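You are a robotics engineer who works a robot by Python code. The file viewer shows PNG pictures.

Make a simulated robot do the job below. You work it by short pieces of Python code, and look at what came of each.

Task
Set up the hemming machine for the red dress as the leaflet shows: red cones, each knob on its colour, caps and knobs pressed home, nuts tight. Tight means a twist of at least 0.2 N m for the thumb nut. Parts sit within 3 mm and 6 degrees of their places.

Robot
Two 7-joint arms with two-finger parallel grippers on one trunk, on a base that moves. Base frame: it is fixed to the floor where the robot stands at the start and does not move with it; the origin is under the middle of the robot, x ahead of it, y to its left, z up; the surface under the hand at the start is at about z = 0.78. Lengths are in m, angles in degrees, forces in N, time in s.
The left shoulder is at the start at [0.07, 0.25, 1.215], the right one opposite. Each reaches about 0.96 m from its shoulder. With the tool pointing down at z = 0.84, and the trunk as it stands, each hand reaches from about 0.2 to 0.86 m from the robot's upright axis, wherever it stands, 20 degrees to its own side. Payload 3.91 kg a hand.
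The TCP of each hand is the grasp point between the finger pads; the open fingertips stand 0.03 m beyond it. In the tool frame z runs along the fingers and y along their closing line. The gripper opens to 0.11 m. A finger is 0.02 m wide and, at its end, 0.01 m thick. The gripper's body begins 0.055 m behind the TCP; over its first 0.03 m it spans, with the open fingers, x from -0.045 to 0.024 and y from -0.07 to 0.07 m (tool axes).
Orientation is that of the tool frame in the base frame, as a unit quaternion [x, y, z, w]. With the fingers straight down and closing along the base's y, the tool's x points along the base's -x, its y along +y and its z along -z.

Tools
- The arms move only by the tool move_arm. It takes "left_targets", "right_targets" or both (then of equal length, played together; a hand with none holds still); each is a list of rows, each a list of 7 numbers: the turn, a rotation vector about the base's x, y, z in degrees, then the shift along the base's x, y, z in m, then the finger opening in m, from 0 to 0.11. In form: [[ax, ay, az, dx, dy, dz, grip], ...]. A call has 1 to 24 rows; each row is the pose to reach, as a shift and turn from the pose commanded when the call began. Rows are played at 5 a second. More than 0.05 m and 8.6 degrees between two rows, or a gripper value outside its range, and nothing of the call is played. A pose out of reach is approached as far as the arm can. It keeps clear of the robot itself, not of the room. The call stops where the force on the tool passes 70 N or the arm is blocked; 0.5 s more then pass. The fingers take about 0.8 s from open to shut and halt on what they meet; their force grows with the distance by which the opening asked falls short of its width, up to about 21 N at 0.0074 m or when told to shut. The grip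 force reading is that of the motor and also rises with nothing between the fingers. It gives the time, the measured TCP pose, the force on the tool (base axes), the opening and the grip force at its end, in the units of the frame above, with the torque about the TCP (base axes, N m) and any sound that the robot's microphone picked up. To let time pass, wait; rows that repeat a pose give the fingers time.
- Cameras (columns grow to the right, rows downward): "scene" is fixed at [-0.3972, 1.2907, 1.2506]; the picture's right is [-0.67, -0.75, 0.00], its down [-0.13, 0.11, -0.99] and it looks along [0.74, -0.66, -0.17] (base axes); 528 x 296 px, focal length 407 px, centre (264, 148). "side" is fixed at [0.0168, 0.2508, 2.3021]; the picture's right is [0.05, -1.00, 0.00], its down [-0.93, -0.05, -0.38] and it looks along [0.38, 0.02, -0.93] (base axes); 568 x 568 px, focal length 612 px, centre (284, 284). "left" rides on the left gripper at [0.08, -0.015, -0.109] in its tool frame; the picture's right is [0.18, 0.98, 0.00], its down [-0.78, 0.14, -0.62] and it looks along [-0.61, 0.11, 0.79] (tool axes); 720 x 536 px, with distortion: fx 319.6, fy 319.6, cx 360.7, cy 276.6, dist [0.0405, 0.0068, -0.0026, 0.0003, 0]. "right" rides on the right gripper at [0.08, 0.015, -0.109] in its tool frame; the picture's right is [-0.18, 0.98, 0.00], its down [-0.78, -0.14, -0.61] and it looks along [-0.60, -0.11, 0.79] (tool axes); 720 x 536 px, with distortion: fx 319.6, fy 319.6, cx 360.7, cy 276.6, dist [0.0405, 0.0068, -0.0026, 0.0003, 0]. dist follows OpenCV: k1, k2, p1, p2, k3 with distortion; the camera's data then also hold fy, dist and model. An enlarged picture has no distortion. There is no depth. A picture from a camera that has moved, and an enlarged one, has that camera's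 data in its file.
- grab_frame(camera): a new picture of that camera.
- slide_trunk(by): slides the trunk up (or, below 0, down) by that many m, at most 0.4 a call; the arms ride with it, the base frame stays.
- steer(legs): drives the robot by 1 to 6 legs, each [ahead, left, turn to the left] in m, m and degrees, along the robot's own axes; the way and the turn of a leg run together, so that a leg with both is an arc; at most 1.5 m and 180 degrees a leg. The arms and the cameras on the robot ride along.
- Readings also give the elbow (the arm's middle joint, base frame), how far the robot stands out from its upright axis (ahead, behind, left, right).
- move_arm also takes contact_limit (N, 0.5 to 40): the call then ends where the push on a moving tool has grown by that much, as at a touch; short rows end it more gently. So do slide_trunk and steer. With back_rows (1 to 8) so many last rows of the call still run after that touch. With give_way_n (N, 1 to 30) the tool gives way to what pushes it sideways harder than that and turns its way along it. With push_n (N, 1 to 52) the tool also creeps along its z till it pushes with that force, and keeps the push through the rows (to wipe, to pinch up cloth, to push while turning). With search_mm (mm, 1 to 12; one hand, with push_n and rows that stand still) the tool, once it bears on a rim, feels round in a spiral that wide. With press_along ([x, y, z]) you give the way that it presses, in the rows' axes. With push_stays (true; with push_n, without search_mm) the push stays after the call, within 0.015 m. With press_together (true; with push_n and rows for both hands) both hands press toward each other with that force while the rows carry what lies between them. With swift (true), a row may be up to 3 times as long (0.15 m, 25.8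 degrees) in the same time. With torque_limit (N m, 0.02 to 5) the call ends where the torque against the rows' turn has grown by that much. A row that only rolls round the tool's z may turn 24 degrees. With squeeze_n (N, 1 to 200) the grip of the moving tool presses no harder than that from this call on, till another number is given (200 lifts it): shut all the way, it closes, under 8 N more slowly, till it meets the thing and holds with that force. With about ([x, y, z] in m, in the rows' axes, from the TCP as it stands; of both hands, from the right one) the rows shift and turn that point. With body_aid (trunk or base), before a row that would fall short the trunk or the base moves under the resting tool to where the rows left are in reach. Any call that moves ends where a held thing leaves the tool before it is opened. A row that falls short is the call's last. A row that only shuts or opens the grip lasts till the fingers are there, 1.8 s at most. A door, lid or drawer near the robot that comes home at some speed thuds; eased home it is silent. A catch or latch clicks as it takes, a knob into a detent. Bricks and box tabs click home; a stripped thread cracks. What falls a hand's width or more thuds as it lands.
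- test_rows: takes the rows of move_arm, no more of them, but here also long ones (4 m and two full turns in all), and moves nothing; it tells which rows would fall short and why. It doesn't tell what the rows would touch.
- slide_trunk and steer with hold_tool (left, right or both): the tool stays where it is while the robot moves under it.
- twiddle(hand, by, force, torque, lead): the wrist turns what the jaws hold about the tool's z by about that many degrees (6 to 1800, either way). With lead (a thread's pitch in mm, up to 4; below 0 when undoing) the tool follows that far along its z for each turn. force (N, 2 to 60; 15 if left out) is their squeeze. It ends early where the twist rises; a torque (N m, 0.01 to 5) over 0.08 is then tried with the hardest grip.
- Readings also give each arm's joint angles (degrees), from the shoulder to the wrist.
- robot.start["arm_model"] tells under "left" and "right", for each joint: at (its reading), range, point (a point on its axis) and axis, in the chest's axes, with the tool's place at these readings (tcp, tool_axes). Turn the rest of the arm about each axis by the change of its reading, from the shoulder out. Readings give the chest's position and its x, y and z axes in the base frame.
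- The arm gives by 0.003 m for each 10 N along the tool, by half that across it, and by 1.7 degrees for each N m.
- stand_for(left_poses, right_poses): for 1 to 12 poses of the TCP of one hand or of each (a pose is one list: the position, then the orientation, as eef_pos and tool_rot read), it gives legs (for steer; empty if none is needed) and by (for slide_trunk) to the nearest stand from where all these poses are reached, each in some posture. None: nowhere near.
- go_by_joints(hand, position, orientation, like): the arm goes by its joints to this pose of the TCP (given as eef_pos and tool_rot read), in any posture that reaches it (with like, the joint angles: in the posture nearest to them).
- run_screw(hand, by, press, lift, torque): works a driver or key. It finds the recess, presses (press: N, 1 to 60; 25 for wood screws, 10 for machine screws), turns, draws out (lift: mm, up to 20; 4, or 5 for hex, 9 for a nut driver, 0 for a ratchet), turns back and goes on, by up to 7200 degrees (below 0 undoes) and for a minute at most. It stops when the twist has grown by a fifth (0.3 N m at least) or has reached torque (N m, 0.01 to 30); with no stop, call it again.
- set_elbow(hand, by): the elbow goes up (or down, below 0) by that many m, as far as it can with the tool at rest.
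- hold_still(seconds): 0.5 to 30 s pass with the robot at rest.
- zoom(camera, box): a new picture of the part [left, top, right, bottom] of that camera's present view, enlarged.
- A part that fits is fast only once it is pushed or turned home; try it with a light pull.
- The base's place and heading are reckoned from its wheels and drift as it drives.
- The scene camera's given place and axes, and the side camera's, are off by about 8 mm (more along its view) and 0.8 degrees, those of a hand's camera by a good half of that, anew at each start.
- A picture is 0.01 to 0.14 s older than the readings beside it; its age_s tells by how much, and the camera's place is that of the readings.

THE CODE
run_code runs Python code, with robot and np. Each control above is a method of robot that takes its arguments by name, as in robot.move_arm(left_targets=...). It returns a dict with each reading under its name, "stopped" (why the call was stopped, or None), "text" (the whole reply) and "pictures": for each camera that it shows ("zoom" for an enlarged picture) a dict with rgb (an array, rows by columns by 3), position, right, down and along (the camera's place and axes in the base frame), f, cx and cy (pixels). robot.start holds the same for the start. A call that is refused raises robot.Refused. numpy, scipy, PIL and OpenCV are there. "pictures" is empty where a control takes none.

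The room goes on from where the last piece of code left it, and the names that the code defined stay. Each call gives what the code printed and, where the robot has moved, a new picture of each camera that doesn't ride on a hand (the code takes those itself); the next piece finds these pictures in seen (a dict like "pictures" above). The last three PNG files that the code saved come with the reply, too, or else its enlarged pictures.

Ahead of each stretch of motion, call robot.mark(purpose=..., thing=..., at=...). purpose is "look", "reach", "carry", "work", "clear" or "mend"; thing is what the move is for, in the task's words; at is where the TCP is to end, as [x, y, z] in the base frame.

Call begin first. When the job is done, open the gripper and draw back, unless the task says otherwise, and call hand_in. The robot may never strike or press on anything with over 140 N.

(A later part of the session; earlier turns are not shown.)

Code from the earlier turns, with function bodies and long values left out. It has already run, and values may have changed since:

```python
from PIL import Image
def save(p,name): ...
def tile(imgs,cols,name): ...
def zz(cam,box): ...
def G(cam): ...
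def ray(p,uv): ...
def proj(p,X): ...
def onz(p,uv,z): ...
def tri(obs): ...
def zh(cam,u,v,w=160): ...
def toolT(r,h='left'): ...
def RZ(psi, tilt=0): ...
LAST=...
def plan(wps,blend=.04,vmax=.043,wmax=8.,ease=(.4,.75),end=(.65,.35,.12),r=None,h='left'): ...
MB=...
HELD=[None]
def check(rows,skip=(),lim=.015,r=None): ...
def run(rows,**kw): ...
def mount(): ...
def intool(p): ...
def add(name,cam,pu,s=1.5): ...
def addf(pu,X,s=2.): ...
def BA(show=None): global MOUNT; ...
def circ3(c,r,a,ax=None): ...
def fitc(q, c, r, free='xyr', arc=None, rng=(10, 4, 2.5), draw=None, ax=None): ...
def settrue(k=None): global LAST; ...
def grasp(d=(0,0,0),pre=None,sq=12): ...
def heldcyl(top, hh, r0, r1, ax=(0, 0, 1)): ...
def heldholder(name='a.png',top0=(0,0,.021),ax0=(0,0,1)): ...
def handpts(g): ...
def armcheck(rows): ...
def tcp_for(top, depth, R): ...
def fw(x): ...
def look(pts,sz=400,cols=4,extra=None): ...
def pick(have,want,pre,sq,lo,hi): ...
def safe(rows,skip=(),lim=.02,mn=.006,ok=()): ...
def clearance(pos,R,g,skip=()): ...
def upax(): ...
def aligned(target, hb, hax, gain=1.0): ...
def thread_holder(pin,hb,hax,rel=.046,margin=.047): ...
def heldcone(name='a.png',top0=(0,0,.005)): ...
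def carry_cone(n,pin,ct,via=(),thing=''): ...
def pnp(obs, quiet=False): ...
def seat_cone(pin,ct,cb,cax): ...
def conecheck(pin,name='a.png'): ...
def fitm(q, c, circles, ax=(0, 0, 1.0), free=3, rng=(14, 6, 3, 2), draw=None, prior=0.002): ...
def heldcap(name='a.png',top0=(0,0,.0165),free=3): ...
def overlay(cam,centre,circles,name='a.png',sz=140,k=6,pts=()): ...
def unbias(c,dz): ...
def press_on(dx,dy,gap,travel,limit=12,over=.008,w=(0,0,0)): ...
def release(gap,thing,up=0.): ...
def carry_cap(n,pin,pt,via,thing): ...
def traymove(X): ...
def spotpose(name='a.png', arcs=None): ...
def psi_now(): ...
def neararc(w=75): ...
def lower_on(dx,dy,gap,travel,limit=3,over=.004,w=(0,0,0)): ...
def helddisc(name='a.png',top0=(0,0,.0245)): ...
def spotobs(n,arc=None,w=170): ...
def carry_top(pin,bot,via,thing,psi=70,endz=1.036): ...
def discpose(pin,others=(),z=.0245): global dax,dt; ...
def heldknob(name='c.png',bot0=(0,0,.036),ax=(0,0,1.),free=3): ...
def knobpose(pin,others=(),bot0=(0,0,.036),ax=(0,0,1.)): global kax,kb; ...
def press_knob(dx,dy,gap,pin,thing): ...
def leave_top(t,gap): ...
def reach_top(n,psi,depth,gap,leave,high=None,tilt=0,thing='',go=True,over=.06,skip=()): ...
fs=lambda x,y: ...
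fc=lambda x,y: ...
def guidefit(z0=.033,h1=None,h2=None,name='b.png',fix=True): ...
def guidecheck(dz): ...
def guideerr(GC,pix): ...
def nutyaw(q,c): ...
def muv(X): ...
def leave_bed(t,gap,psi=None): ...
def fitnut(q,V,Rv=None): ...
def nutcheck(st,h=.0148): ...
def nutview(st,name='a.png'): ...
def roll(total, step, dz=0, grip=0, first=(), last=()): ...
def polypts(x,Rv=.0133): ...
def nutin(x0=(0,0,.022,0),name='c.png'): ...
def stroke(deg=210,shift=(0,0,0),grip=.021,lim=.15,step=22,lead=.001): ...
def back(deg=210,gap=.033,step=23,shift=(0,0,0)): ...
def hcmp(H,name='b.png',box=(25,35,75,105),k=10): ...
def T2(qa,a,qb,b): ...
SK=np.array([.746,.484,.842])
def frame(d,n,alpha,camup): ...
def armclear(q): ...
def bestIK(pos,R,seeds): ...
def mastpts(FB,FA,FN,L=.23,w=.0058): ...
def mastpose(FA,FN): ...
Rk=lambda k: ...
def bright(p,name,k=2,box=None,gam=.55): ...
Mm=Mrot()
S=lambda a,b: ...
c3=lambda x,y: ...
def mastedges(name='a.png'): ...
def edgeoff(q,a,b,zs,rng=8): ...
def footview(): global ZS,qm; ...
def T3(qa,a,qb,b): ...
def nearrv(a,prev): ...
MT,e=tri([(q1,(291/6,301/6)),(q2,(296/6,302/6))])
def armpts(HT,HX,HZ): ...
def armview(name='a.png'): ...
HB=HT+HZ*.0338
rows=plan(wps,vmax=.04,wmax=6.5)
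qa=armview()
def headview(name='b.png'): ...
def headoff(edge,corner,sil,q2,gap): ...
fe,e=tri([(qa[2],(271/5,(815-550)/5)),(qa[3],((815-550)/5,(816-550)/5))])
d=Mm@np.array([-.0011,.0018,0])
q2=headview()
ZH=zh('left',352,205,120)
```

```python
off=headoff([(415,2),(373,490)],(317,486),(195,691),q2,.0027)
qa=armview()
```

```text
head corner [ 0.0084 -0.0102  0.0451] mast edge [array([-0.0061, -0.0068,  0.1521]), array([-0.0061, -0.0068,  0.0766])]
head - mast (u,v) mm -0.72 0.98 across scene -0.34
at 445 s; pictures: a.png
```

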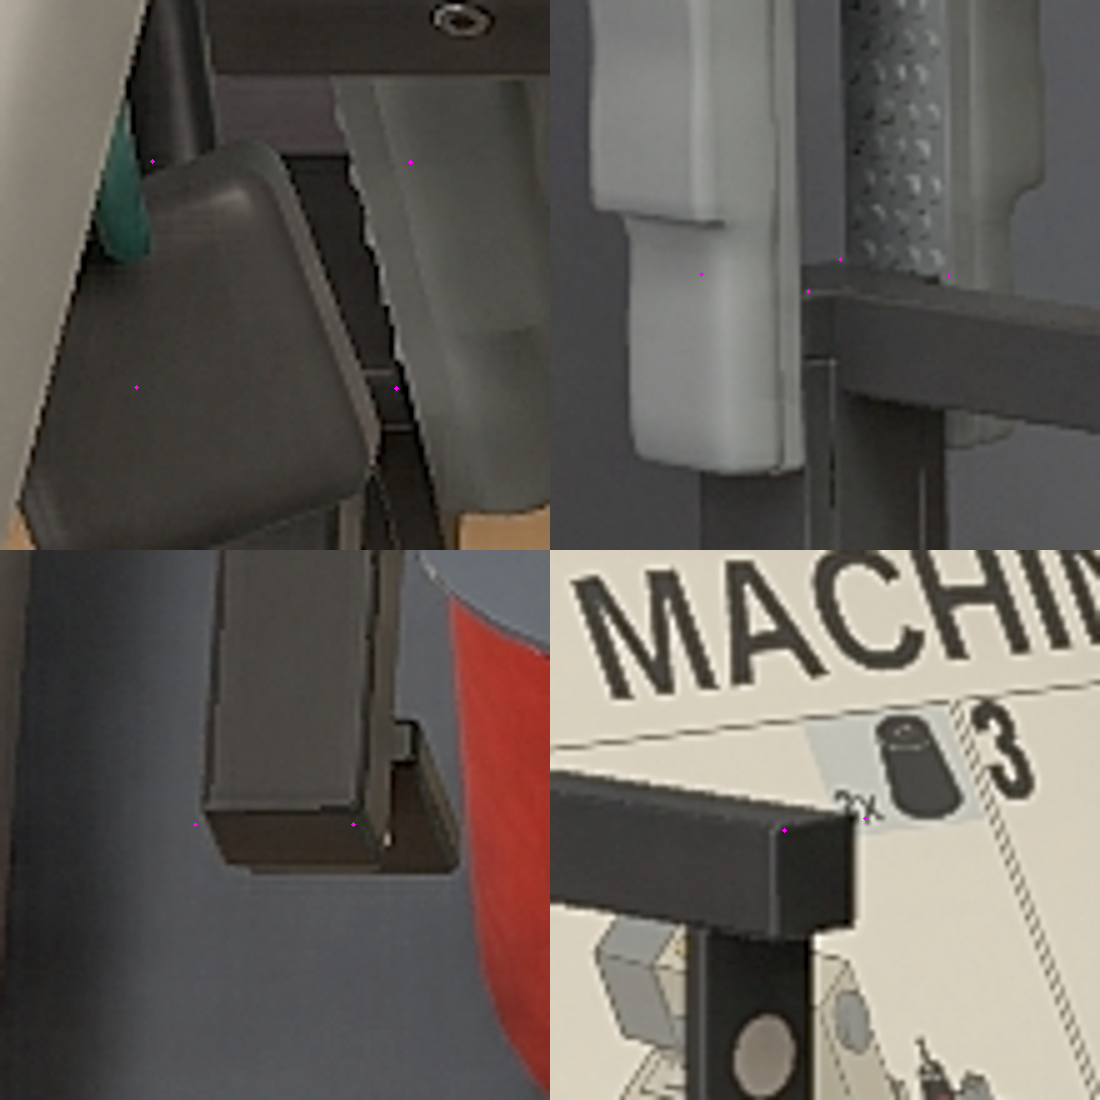

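```python
d=Mm@np.array([.0007,-.0009,0])
r=run([[0,0,0,*(d+[0,0,-.0006]),0]],contact_limit=3)
q2=headview(); ZH=zh('left',352,205,120); bright(ZH,'c.png',2,(120,0,600,540))
```

```text
t 445.8 stop None pos [0.7453 0.4833 1.0829] psi 2.4 z [ 0.002 -0.002 -1.   ] gap 0.0196 gf 20.9 F [0.1, 0.8, -0.8] M [0.0, 0.0, -0.05] elb [0.37 0.51 1.24] q [ 93.  44. -86.  52.  88. -95.  10.]
    left joints allow a turn about the tool's z of: [180.0, -160.0]
at 446 s; pictures: scene, side, b.png, c.png
```

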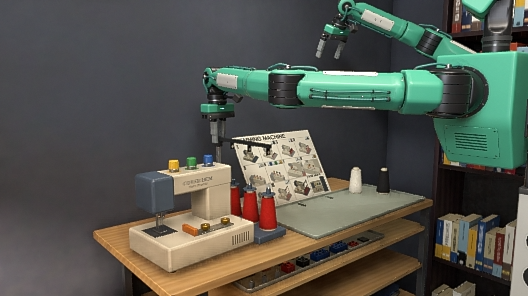

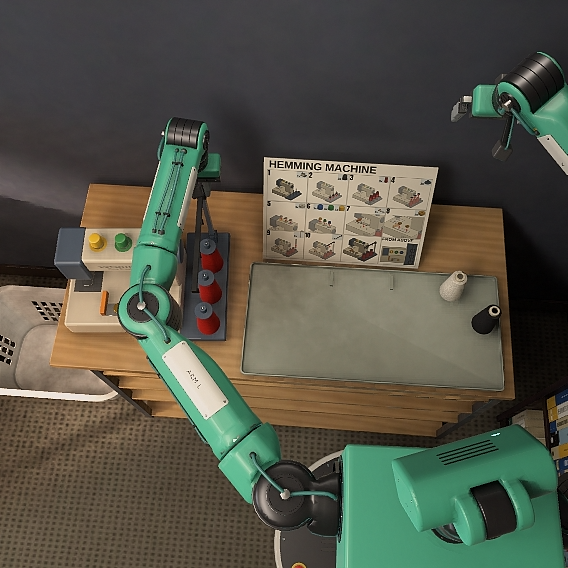

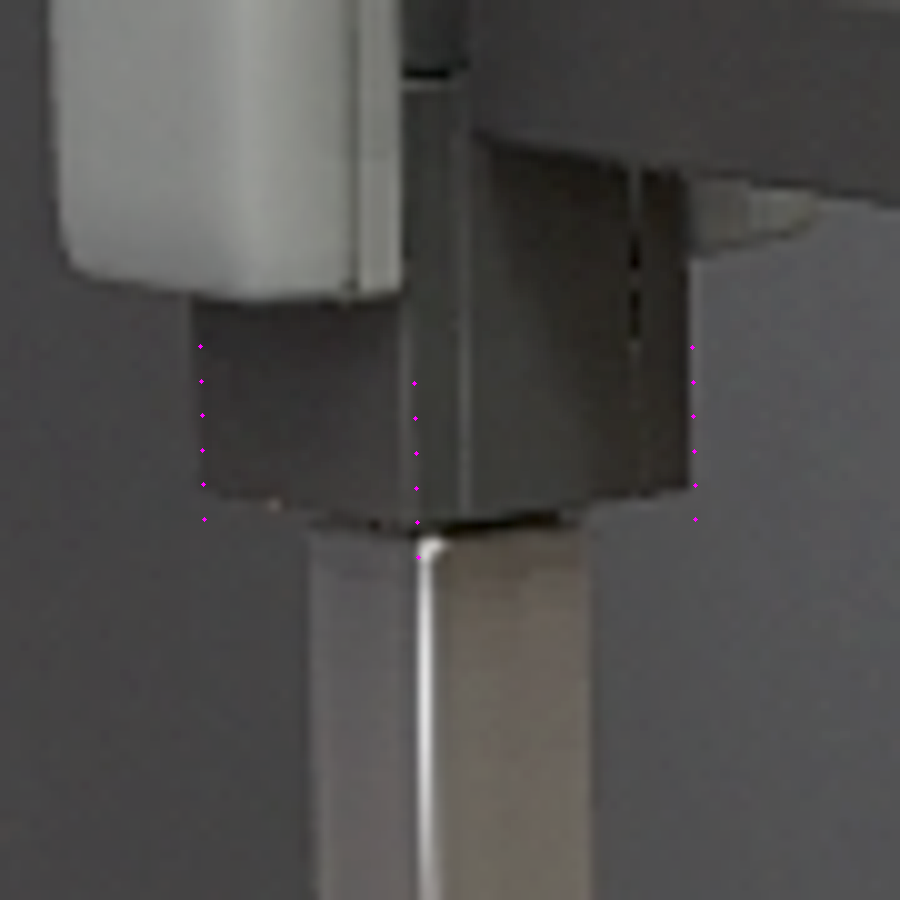

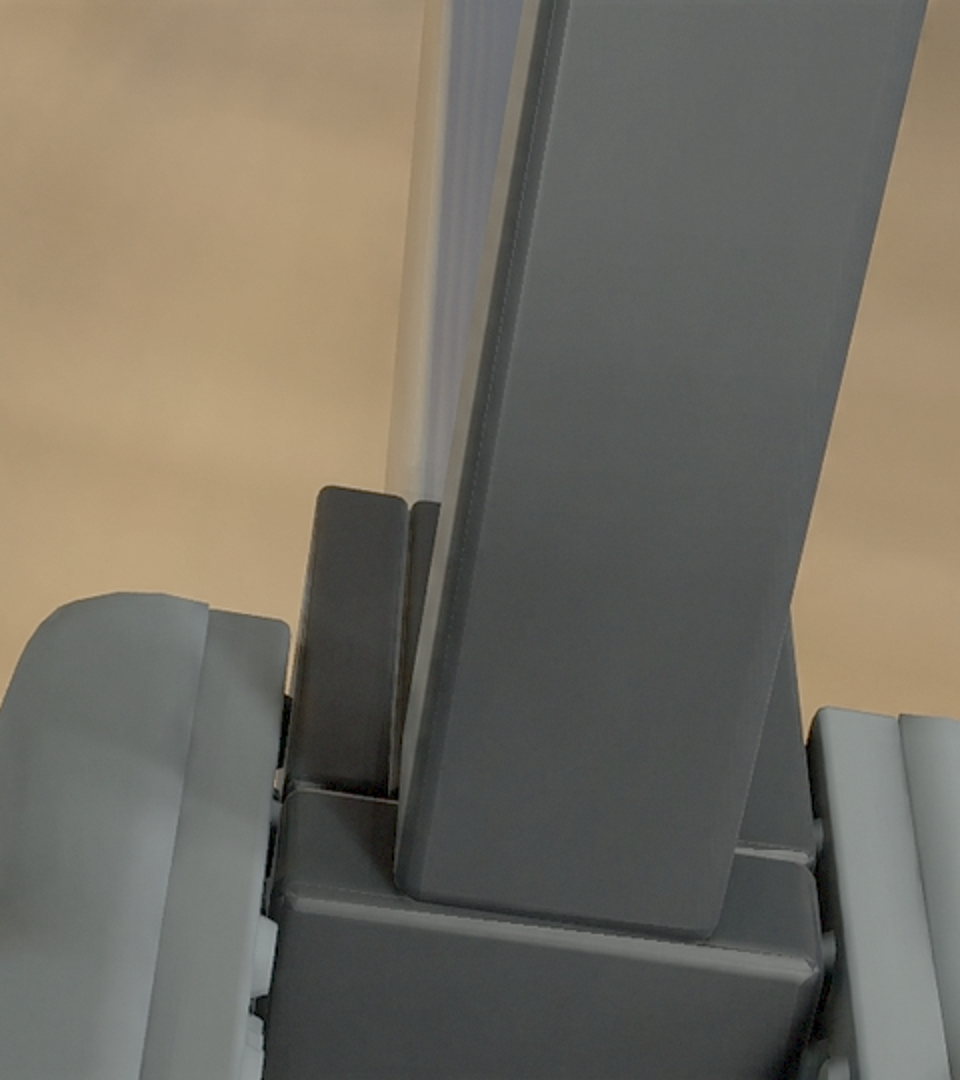

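```python
off=headoff([(425,2),(385,490)],(317,486),(197,692),q2,.0016)
d=Mm@np.array([0,-.0004,0]); zs=[.001,.003,.006,.010,.015,.020,.024,.028,.032]
r=run([[0,0,0,d[0],d[1],-z,0] for z in zs],contact_limit=6)
q2=headview(); qa=armview()
```

```text
head corner [ 0.0084 -0.0102  0.0451] mast edge [array([-0.0061, -0.0061,  0.1524]), array([-0.0061, -0.0062,  0.0768])]
head - mast (u,v) mm -0.05 0.39 across scene -0.28
t 448.4 stop stopped in row 9 (left hand): the force on the tool changed by as much as was asked; the commanded pose now lies on the row's line, as far along as the tool got pos [0.7452 0.4833 1.0556] psi 2.5 z [ 0.002 -0.002 -1.   ] gap 0.0196 gf 21.3 F [-0.3, -0.3, 1.2] M [0.01, -0.02, -0.01] elb [0.37 0.51 1.23] q [ 90.  44. -86.  52.  87. -93.  10.]
    left joints allow a turn about the tool's z of: [180.0, -160.0] | stopped in row 9 (left hand): the force on the tool changed by as much as was asked; the commanded pose now lies on the row's line, as far along as the tool got
at 448 s; pictures: scene, side, b.png, a.png
```

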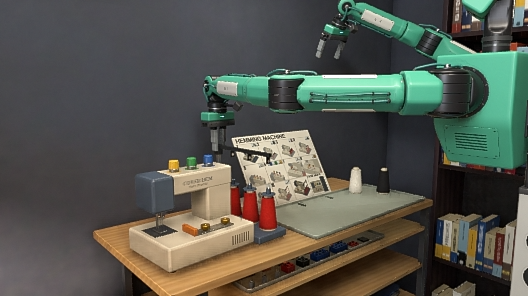

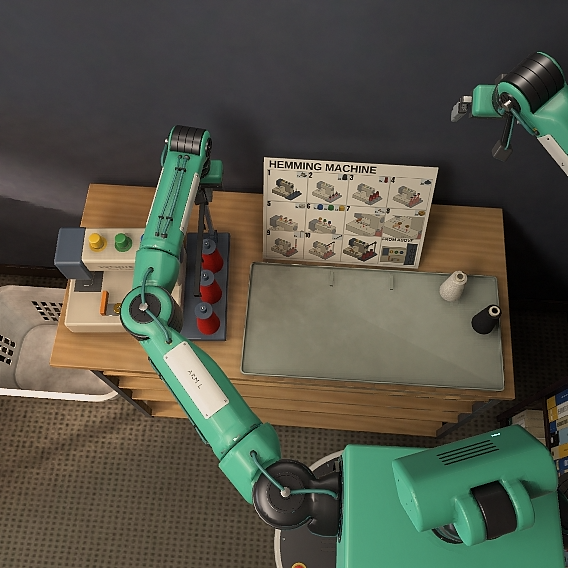

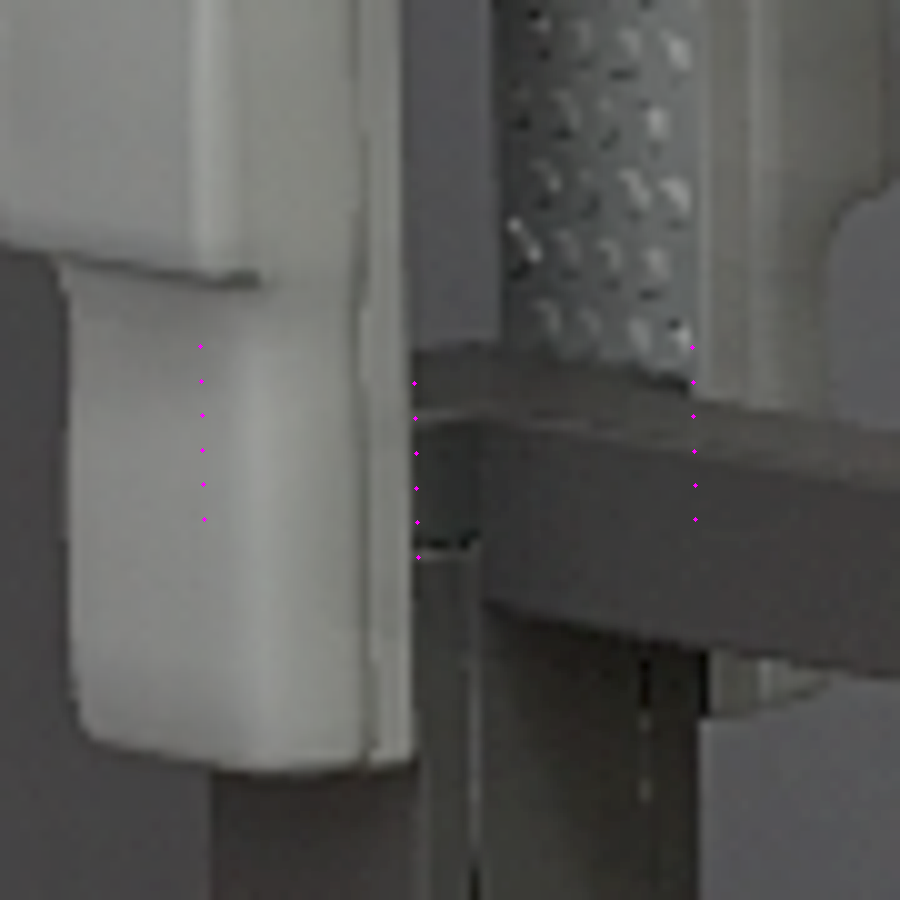

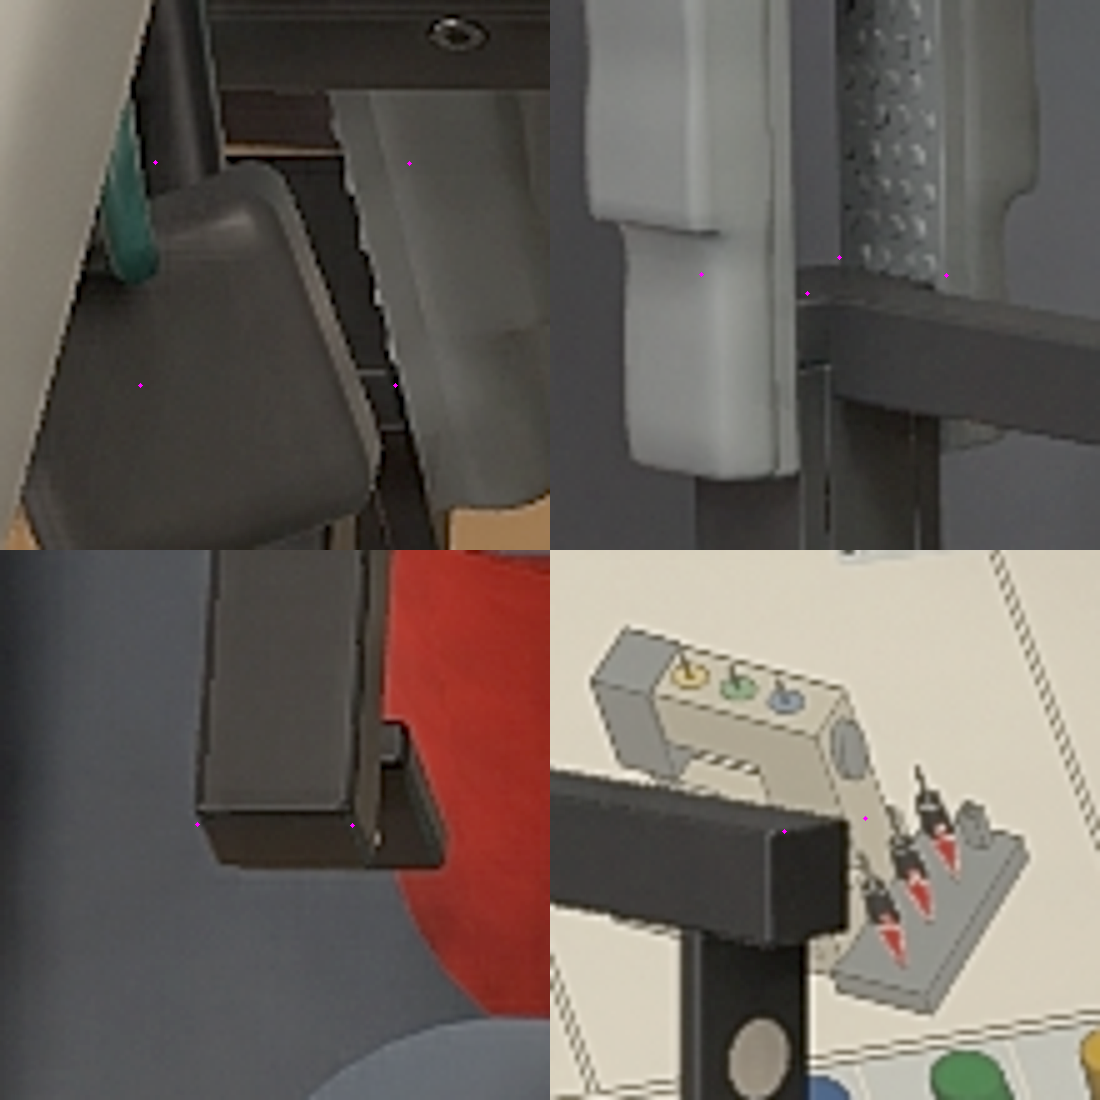

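```python
robot.mark(purpose='work',thing='thread arm',at=[.7453,.4846,1.054])
r=run([[0,0,0,0,0,-z,0] for z in(.002,.004,.006,.008)],contact_limit=11); print([l for l in r['text'].split('\n') if 'sound' in l.lower() or 'hear' in l.lower()])
q2=headview()
```

```text
t 450.0 stop stopped in row 4 (left hand): the force on the tool changed by as much as was asked; the commanded pose now lies on the row's line, as far along as the tool got pos [0.7449 0.4833 1.0555] psi 2.5 z [ 0.    -0.002 -1.   ] gap 0.0196 gf 20.7 F [0.5, 0.5, 1.8] M [0.06, -0.04, 0.04] elb [0.37 0.51 1.23] q [ 90.  44. -86.  52.  87. -93.  10.]
    left joints allow a turn about the tool's z of: [180.0, -160.0] | stopped in row 4 (left hand): the force on the tool changed by as much as was asked; the commanded pose now lies on the row's line, as far along as the tool got
[]
at 450 s; pictures: scene, side, b.png
```

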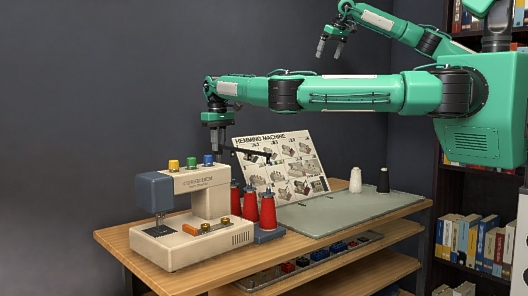

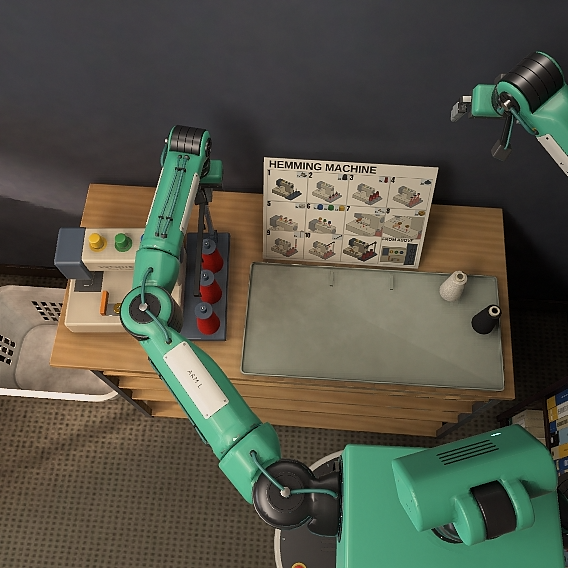

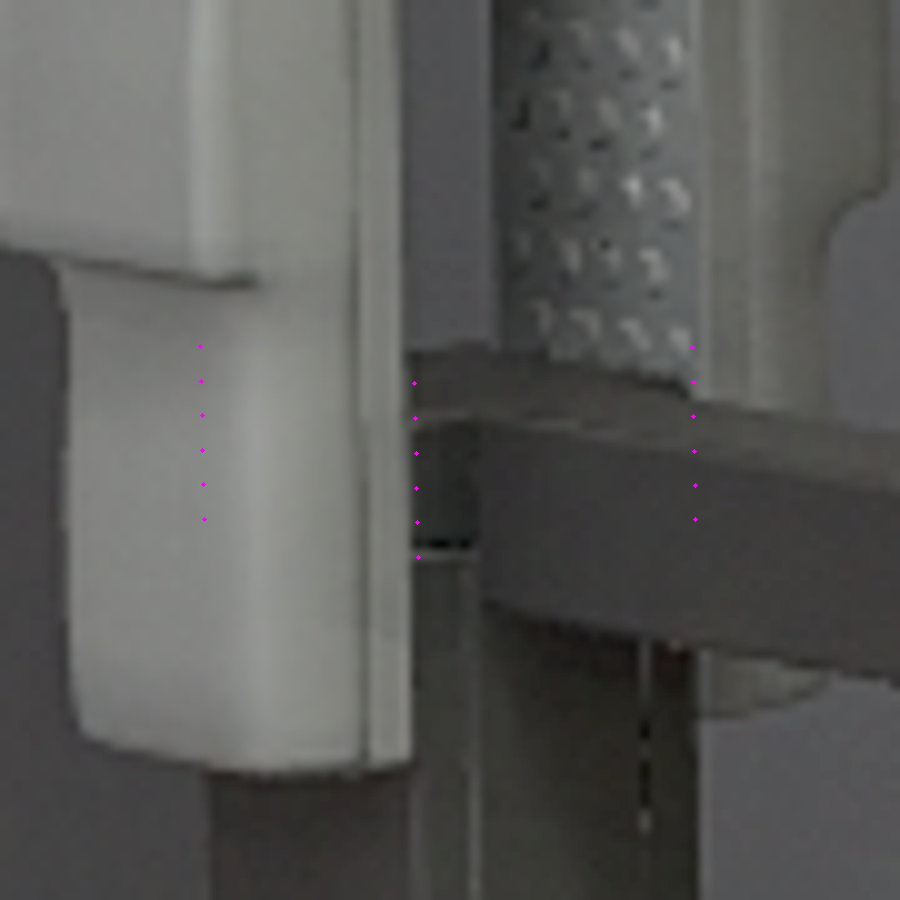

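```python
release(.045,'thread arm')
q2=headview(); qa=armview()
```

```text
t 450.8 stop None pos [0.7457 0.4837 1.0544] psi 2.6 z [-0.002 -0.    -1.   ] gap 0.0449 gf 0.1 F [0.3, -0.3, -0.3] M [0.0, -0.01, 0.01] elb [0.37 0.51 1.23] q [ 90.  44. -86.  52.  87. -93.  11.]
    left joints allow a turn about the tool's z of: [180.0, -160.0]
at 451 s; pictures: scene, side, b.png, a.png
```

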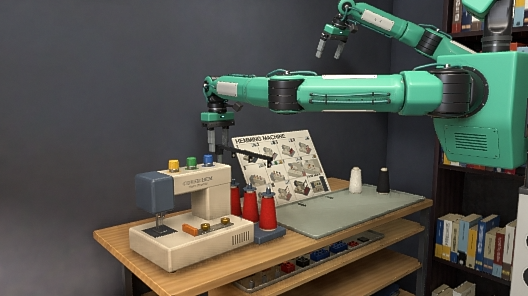

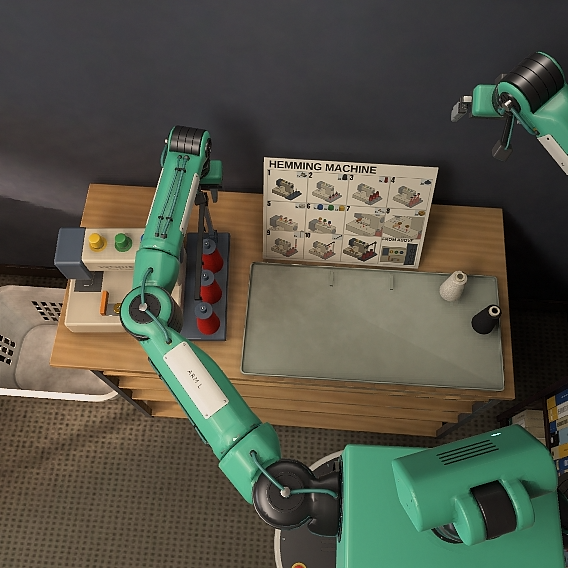

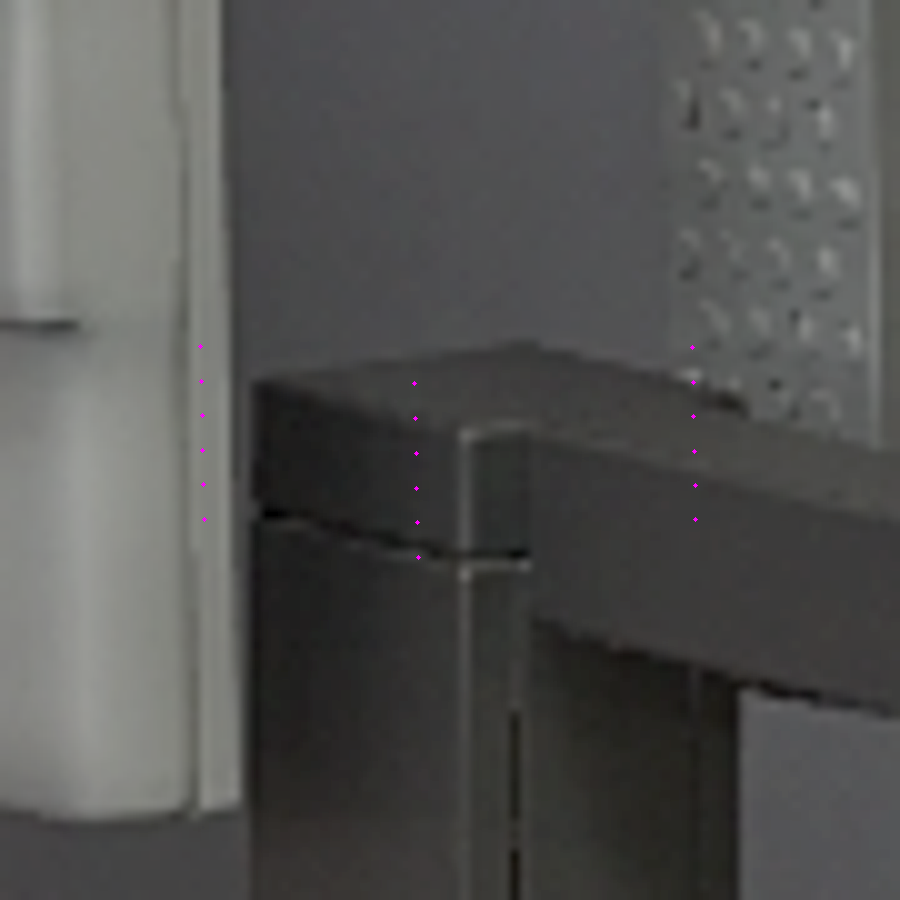

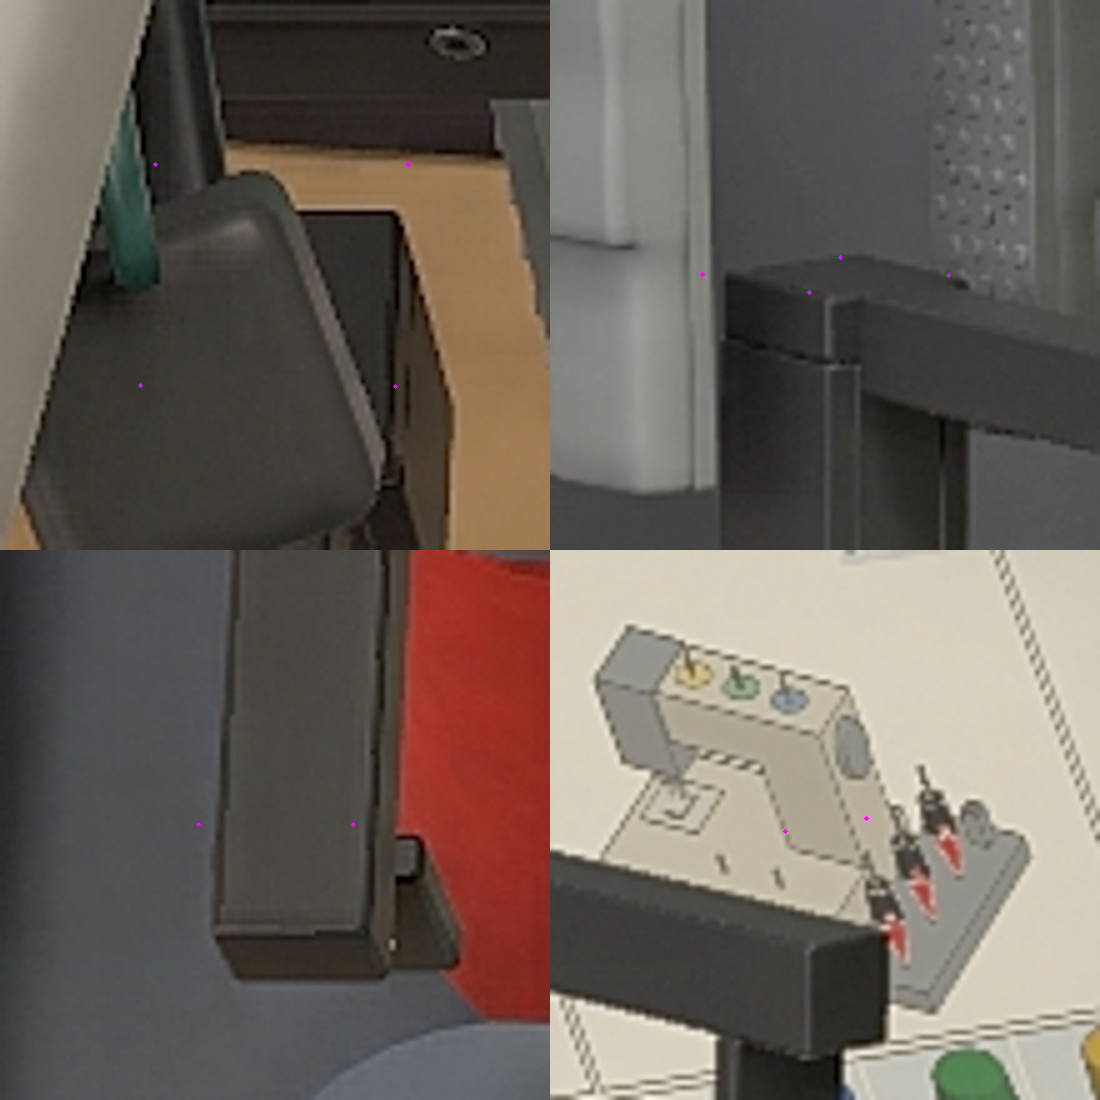

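```python
HELD[0]=None
MB['tarm']=([-.105,-.012,1.0],[.172,.012,1.045])
t,M=toolT(LAST); gE=np.array([.52,.22,1.15])
wps=[(t+[0,0,.06],None,.05,.025),(np.r_[.68,.37,1.15],RZ(2),.09,.06),(gE,RZ(0),.11)]
rows=plan(wps); b=check(rows,lim=.02); armcheck(rows)
assert all(v[0]>.008 for v in b.values())
robot.mark(purpose='clear',thing='thread arm',at=gE.tolist()); r=run(rows)
save(zz('side',[50,180,250,360]),'a.png'); save(zz('scene',[120,135,300,280]),'b.png'); save(zz('side',[255,150,445,275]),'c.png')
```

```text
13 rows; close: {'finger-mast': (16.9, 0), 'finger-tarm': (10.8, 0)}
arm (np.float64(0.062), 'wall', 0) ik err 0.0 q [  97.   49.  -81.  113.  100. -101.   65.] elbow [0.35 0.54 1.27]
t 454.4 stop None pos [0.5196 0.2218 1.1494] psi 0.5 z [-0.002 -0.002 -1.   ] gap 0.1103 gf 0.2 F [0.0, 0.3, -0.6] M [0.01, -0.01, 0.03] elb [0.34 0.54 1.26] q [  96.   49.  -80.  113.  100. -102.   65.]
    left joints allow a turn about the tool's z of: [230.0, -110.0]
at 454 s; pictures: scene, side, a.png, b.png, c.png
```

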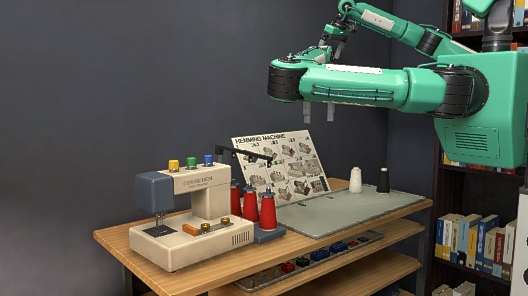

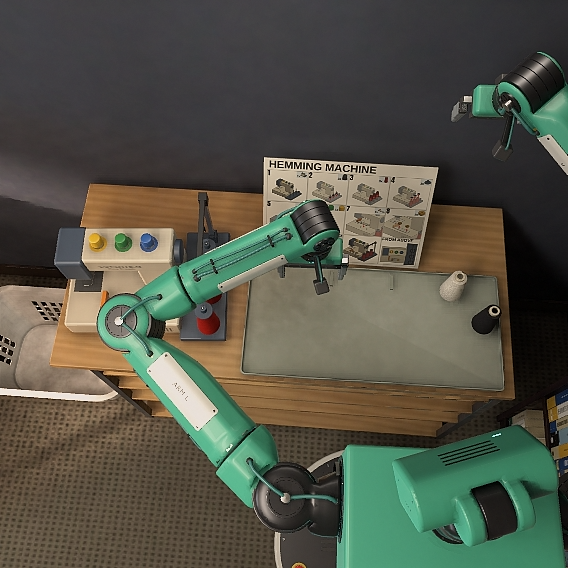

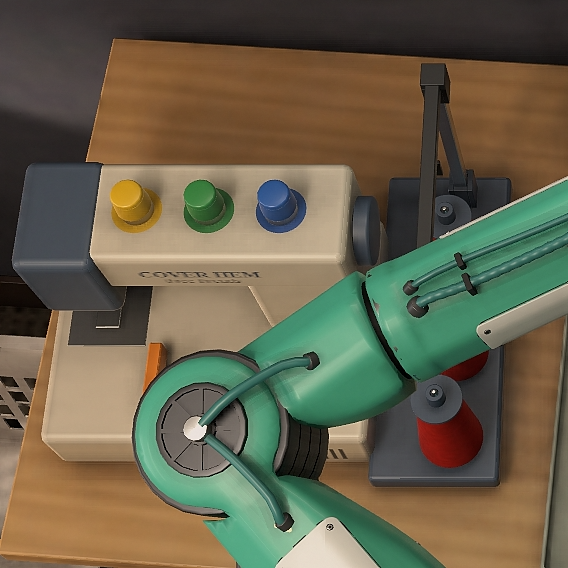

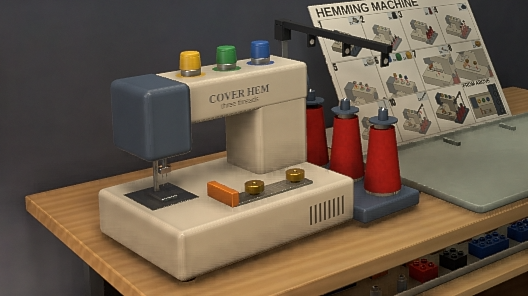

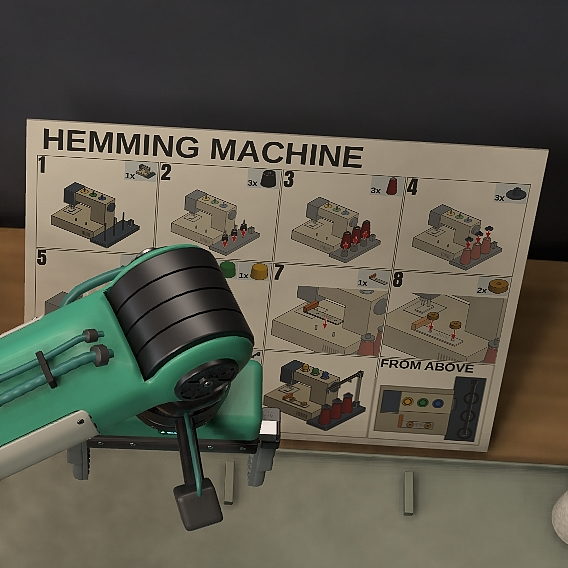

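```python
hp=S(0,0)+[0,0,.2015]
q1,d1=overlay('side',hp,[],'a.png',sz=120,k=5,pts=[hp+Mm@np.array([a,b,0])*.01 for a in(-1,1) for b in(-1,1)])
q2,d2=overlay('scene',hp,[],'a.png',sz=120,k=5,pts=[hp+Mm@np.array([a,b,0])*.01 for a in(-1,1) for b in(-1,1)])
q3,d3=overlay('side',SK,[],'a.png',sz=120,k=5,pts=[S(a*.0057,b*.0057) for a in(-1,1) for b in(-1,1)])
tile([(255*(d/255.)**.65).astype(np.uint8) for d in(d1,d2,d3)],3,'a.png')
tile([zz('scene',b)['rgb'] for b in([215,175,300,245],[160,148,225,184],[175,210,245,245],[205,135,290,180])],2,'b.png')
save(G('left'),'c.png')
```

```text
at 454 s; pictures: a.png, b.png, c.png
```

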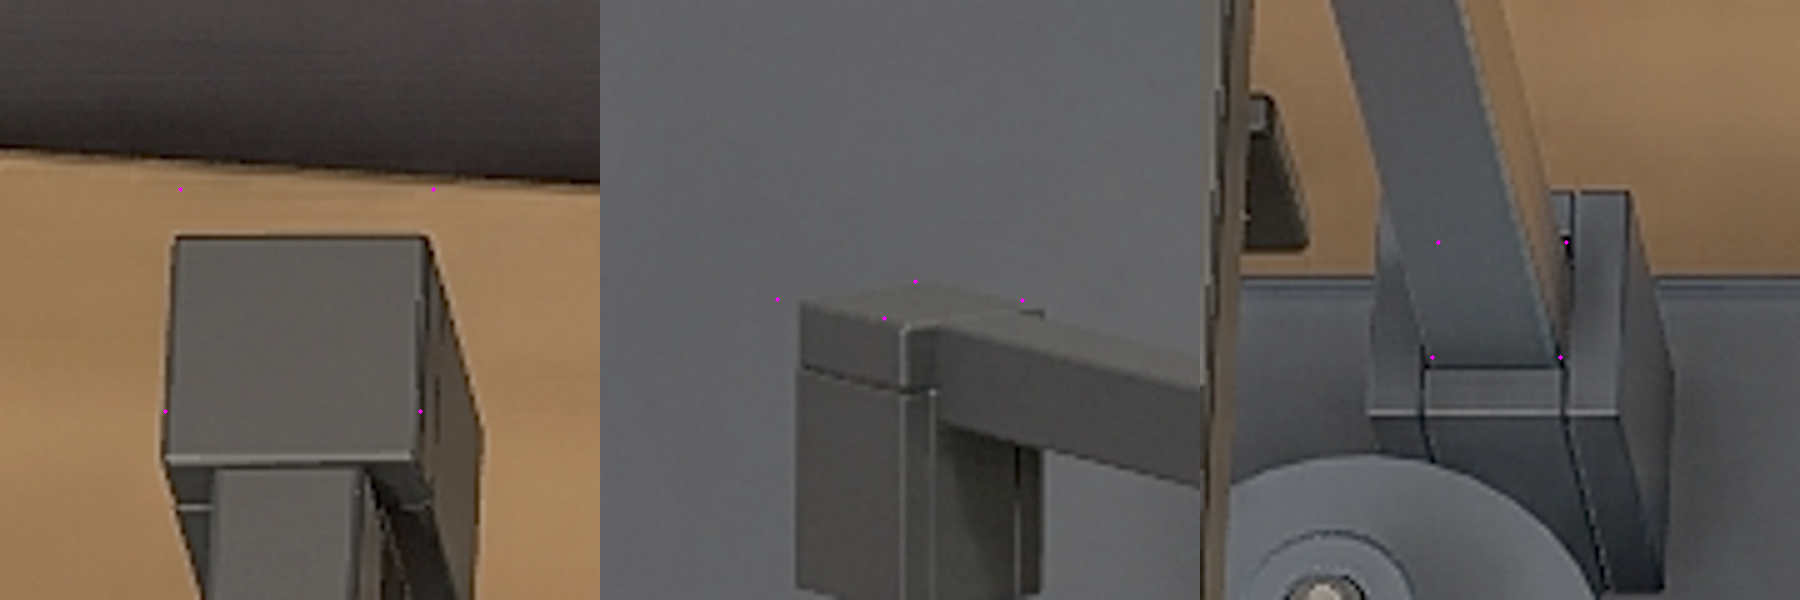

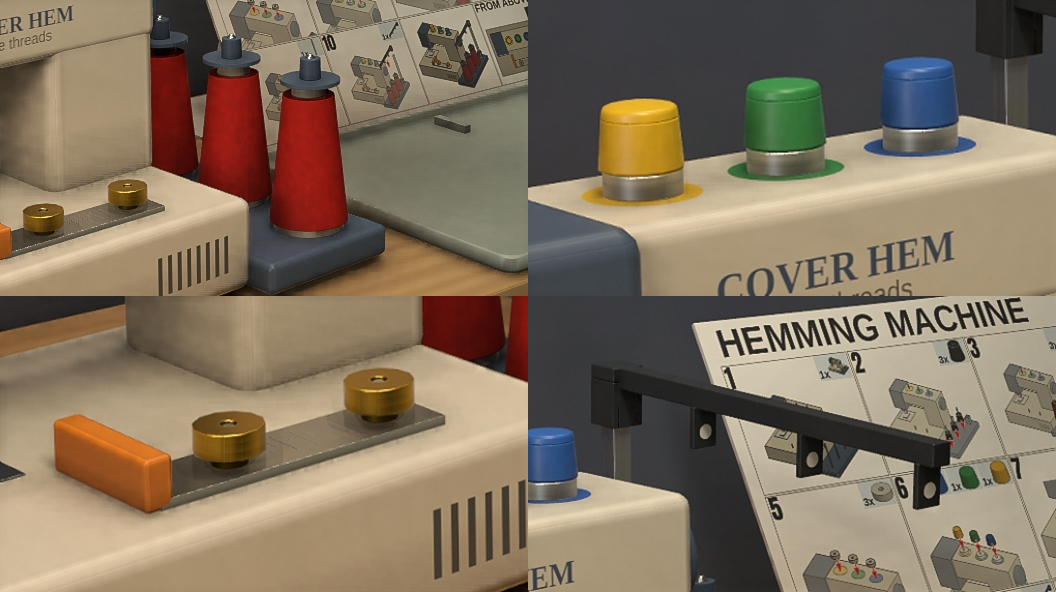

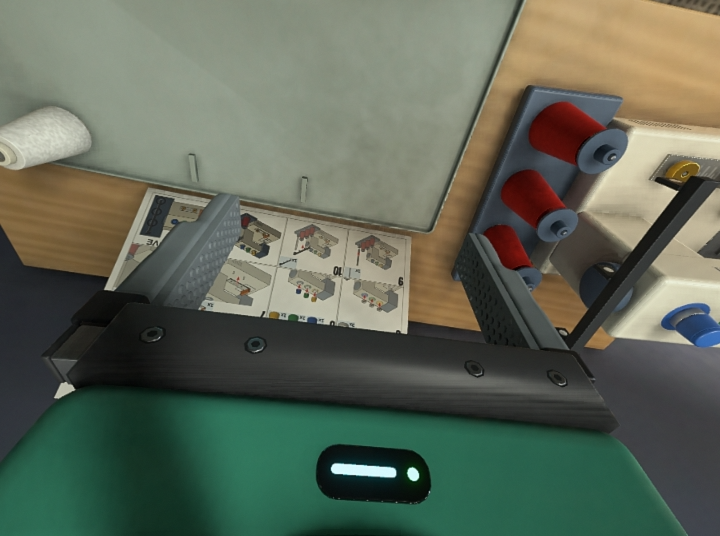

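Request:
hand_in()

```text
Handed in.
```

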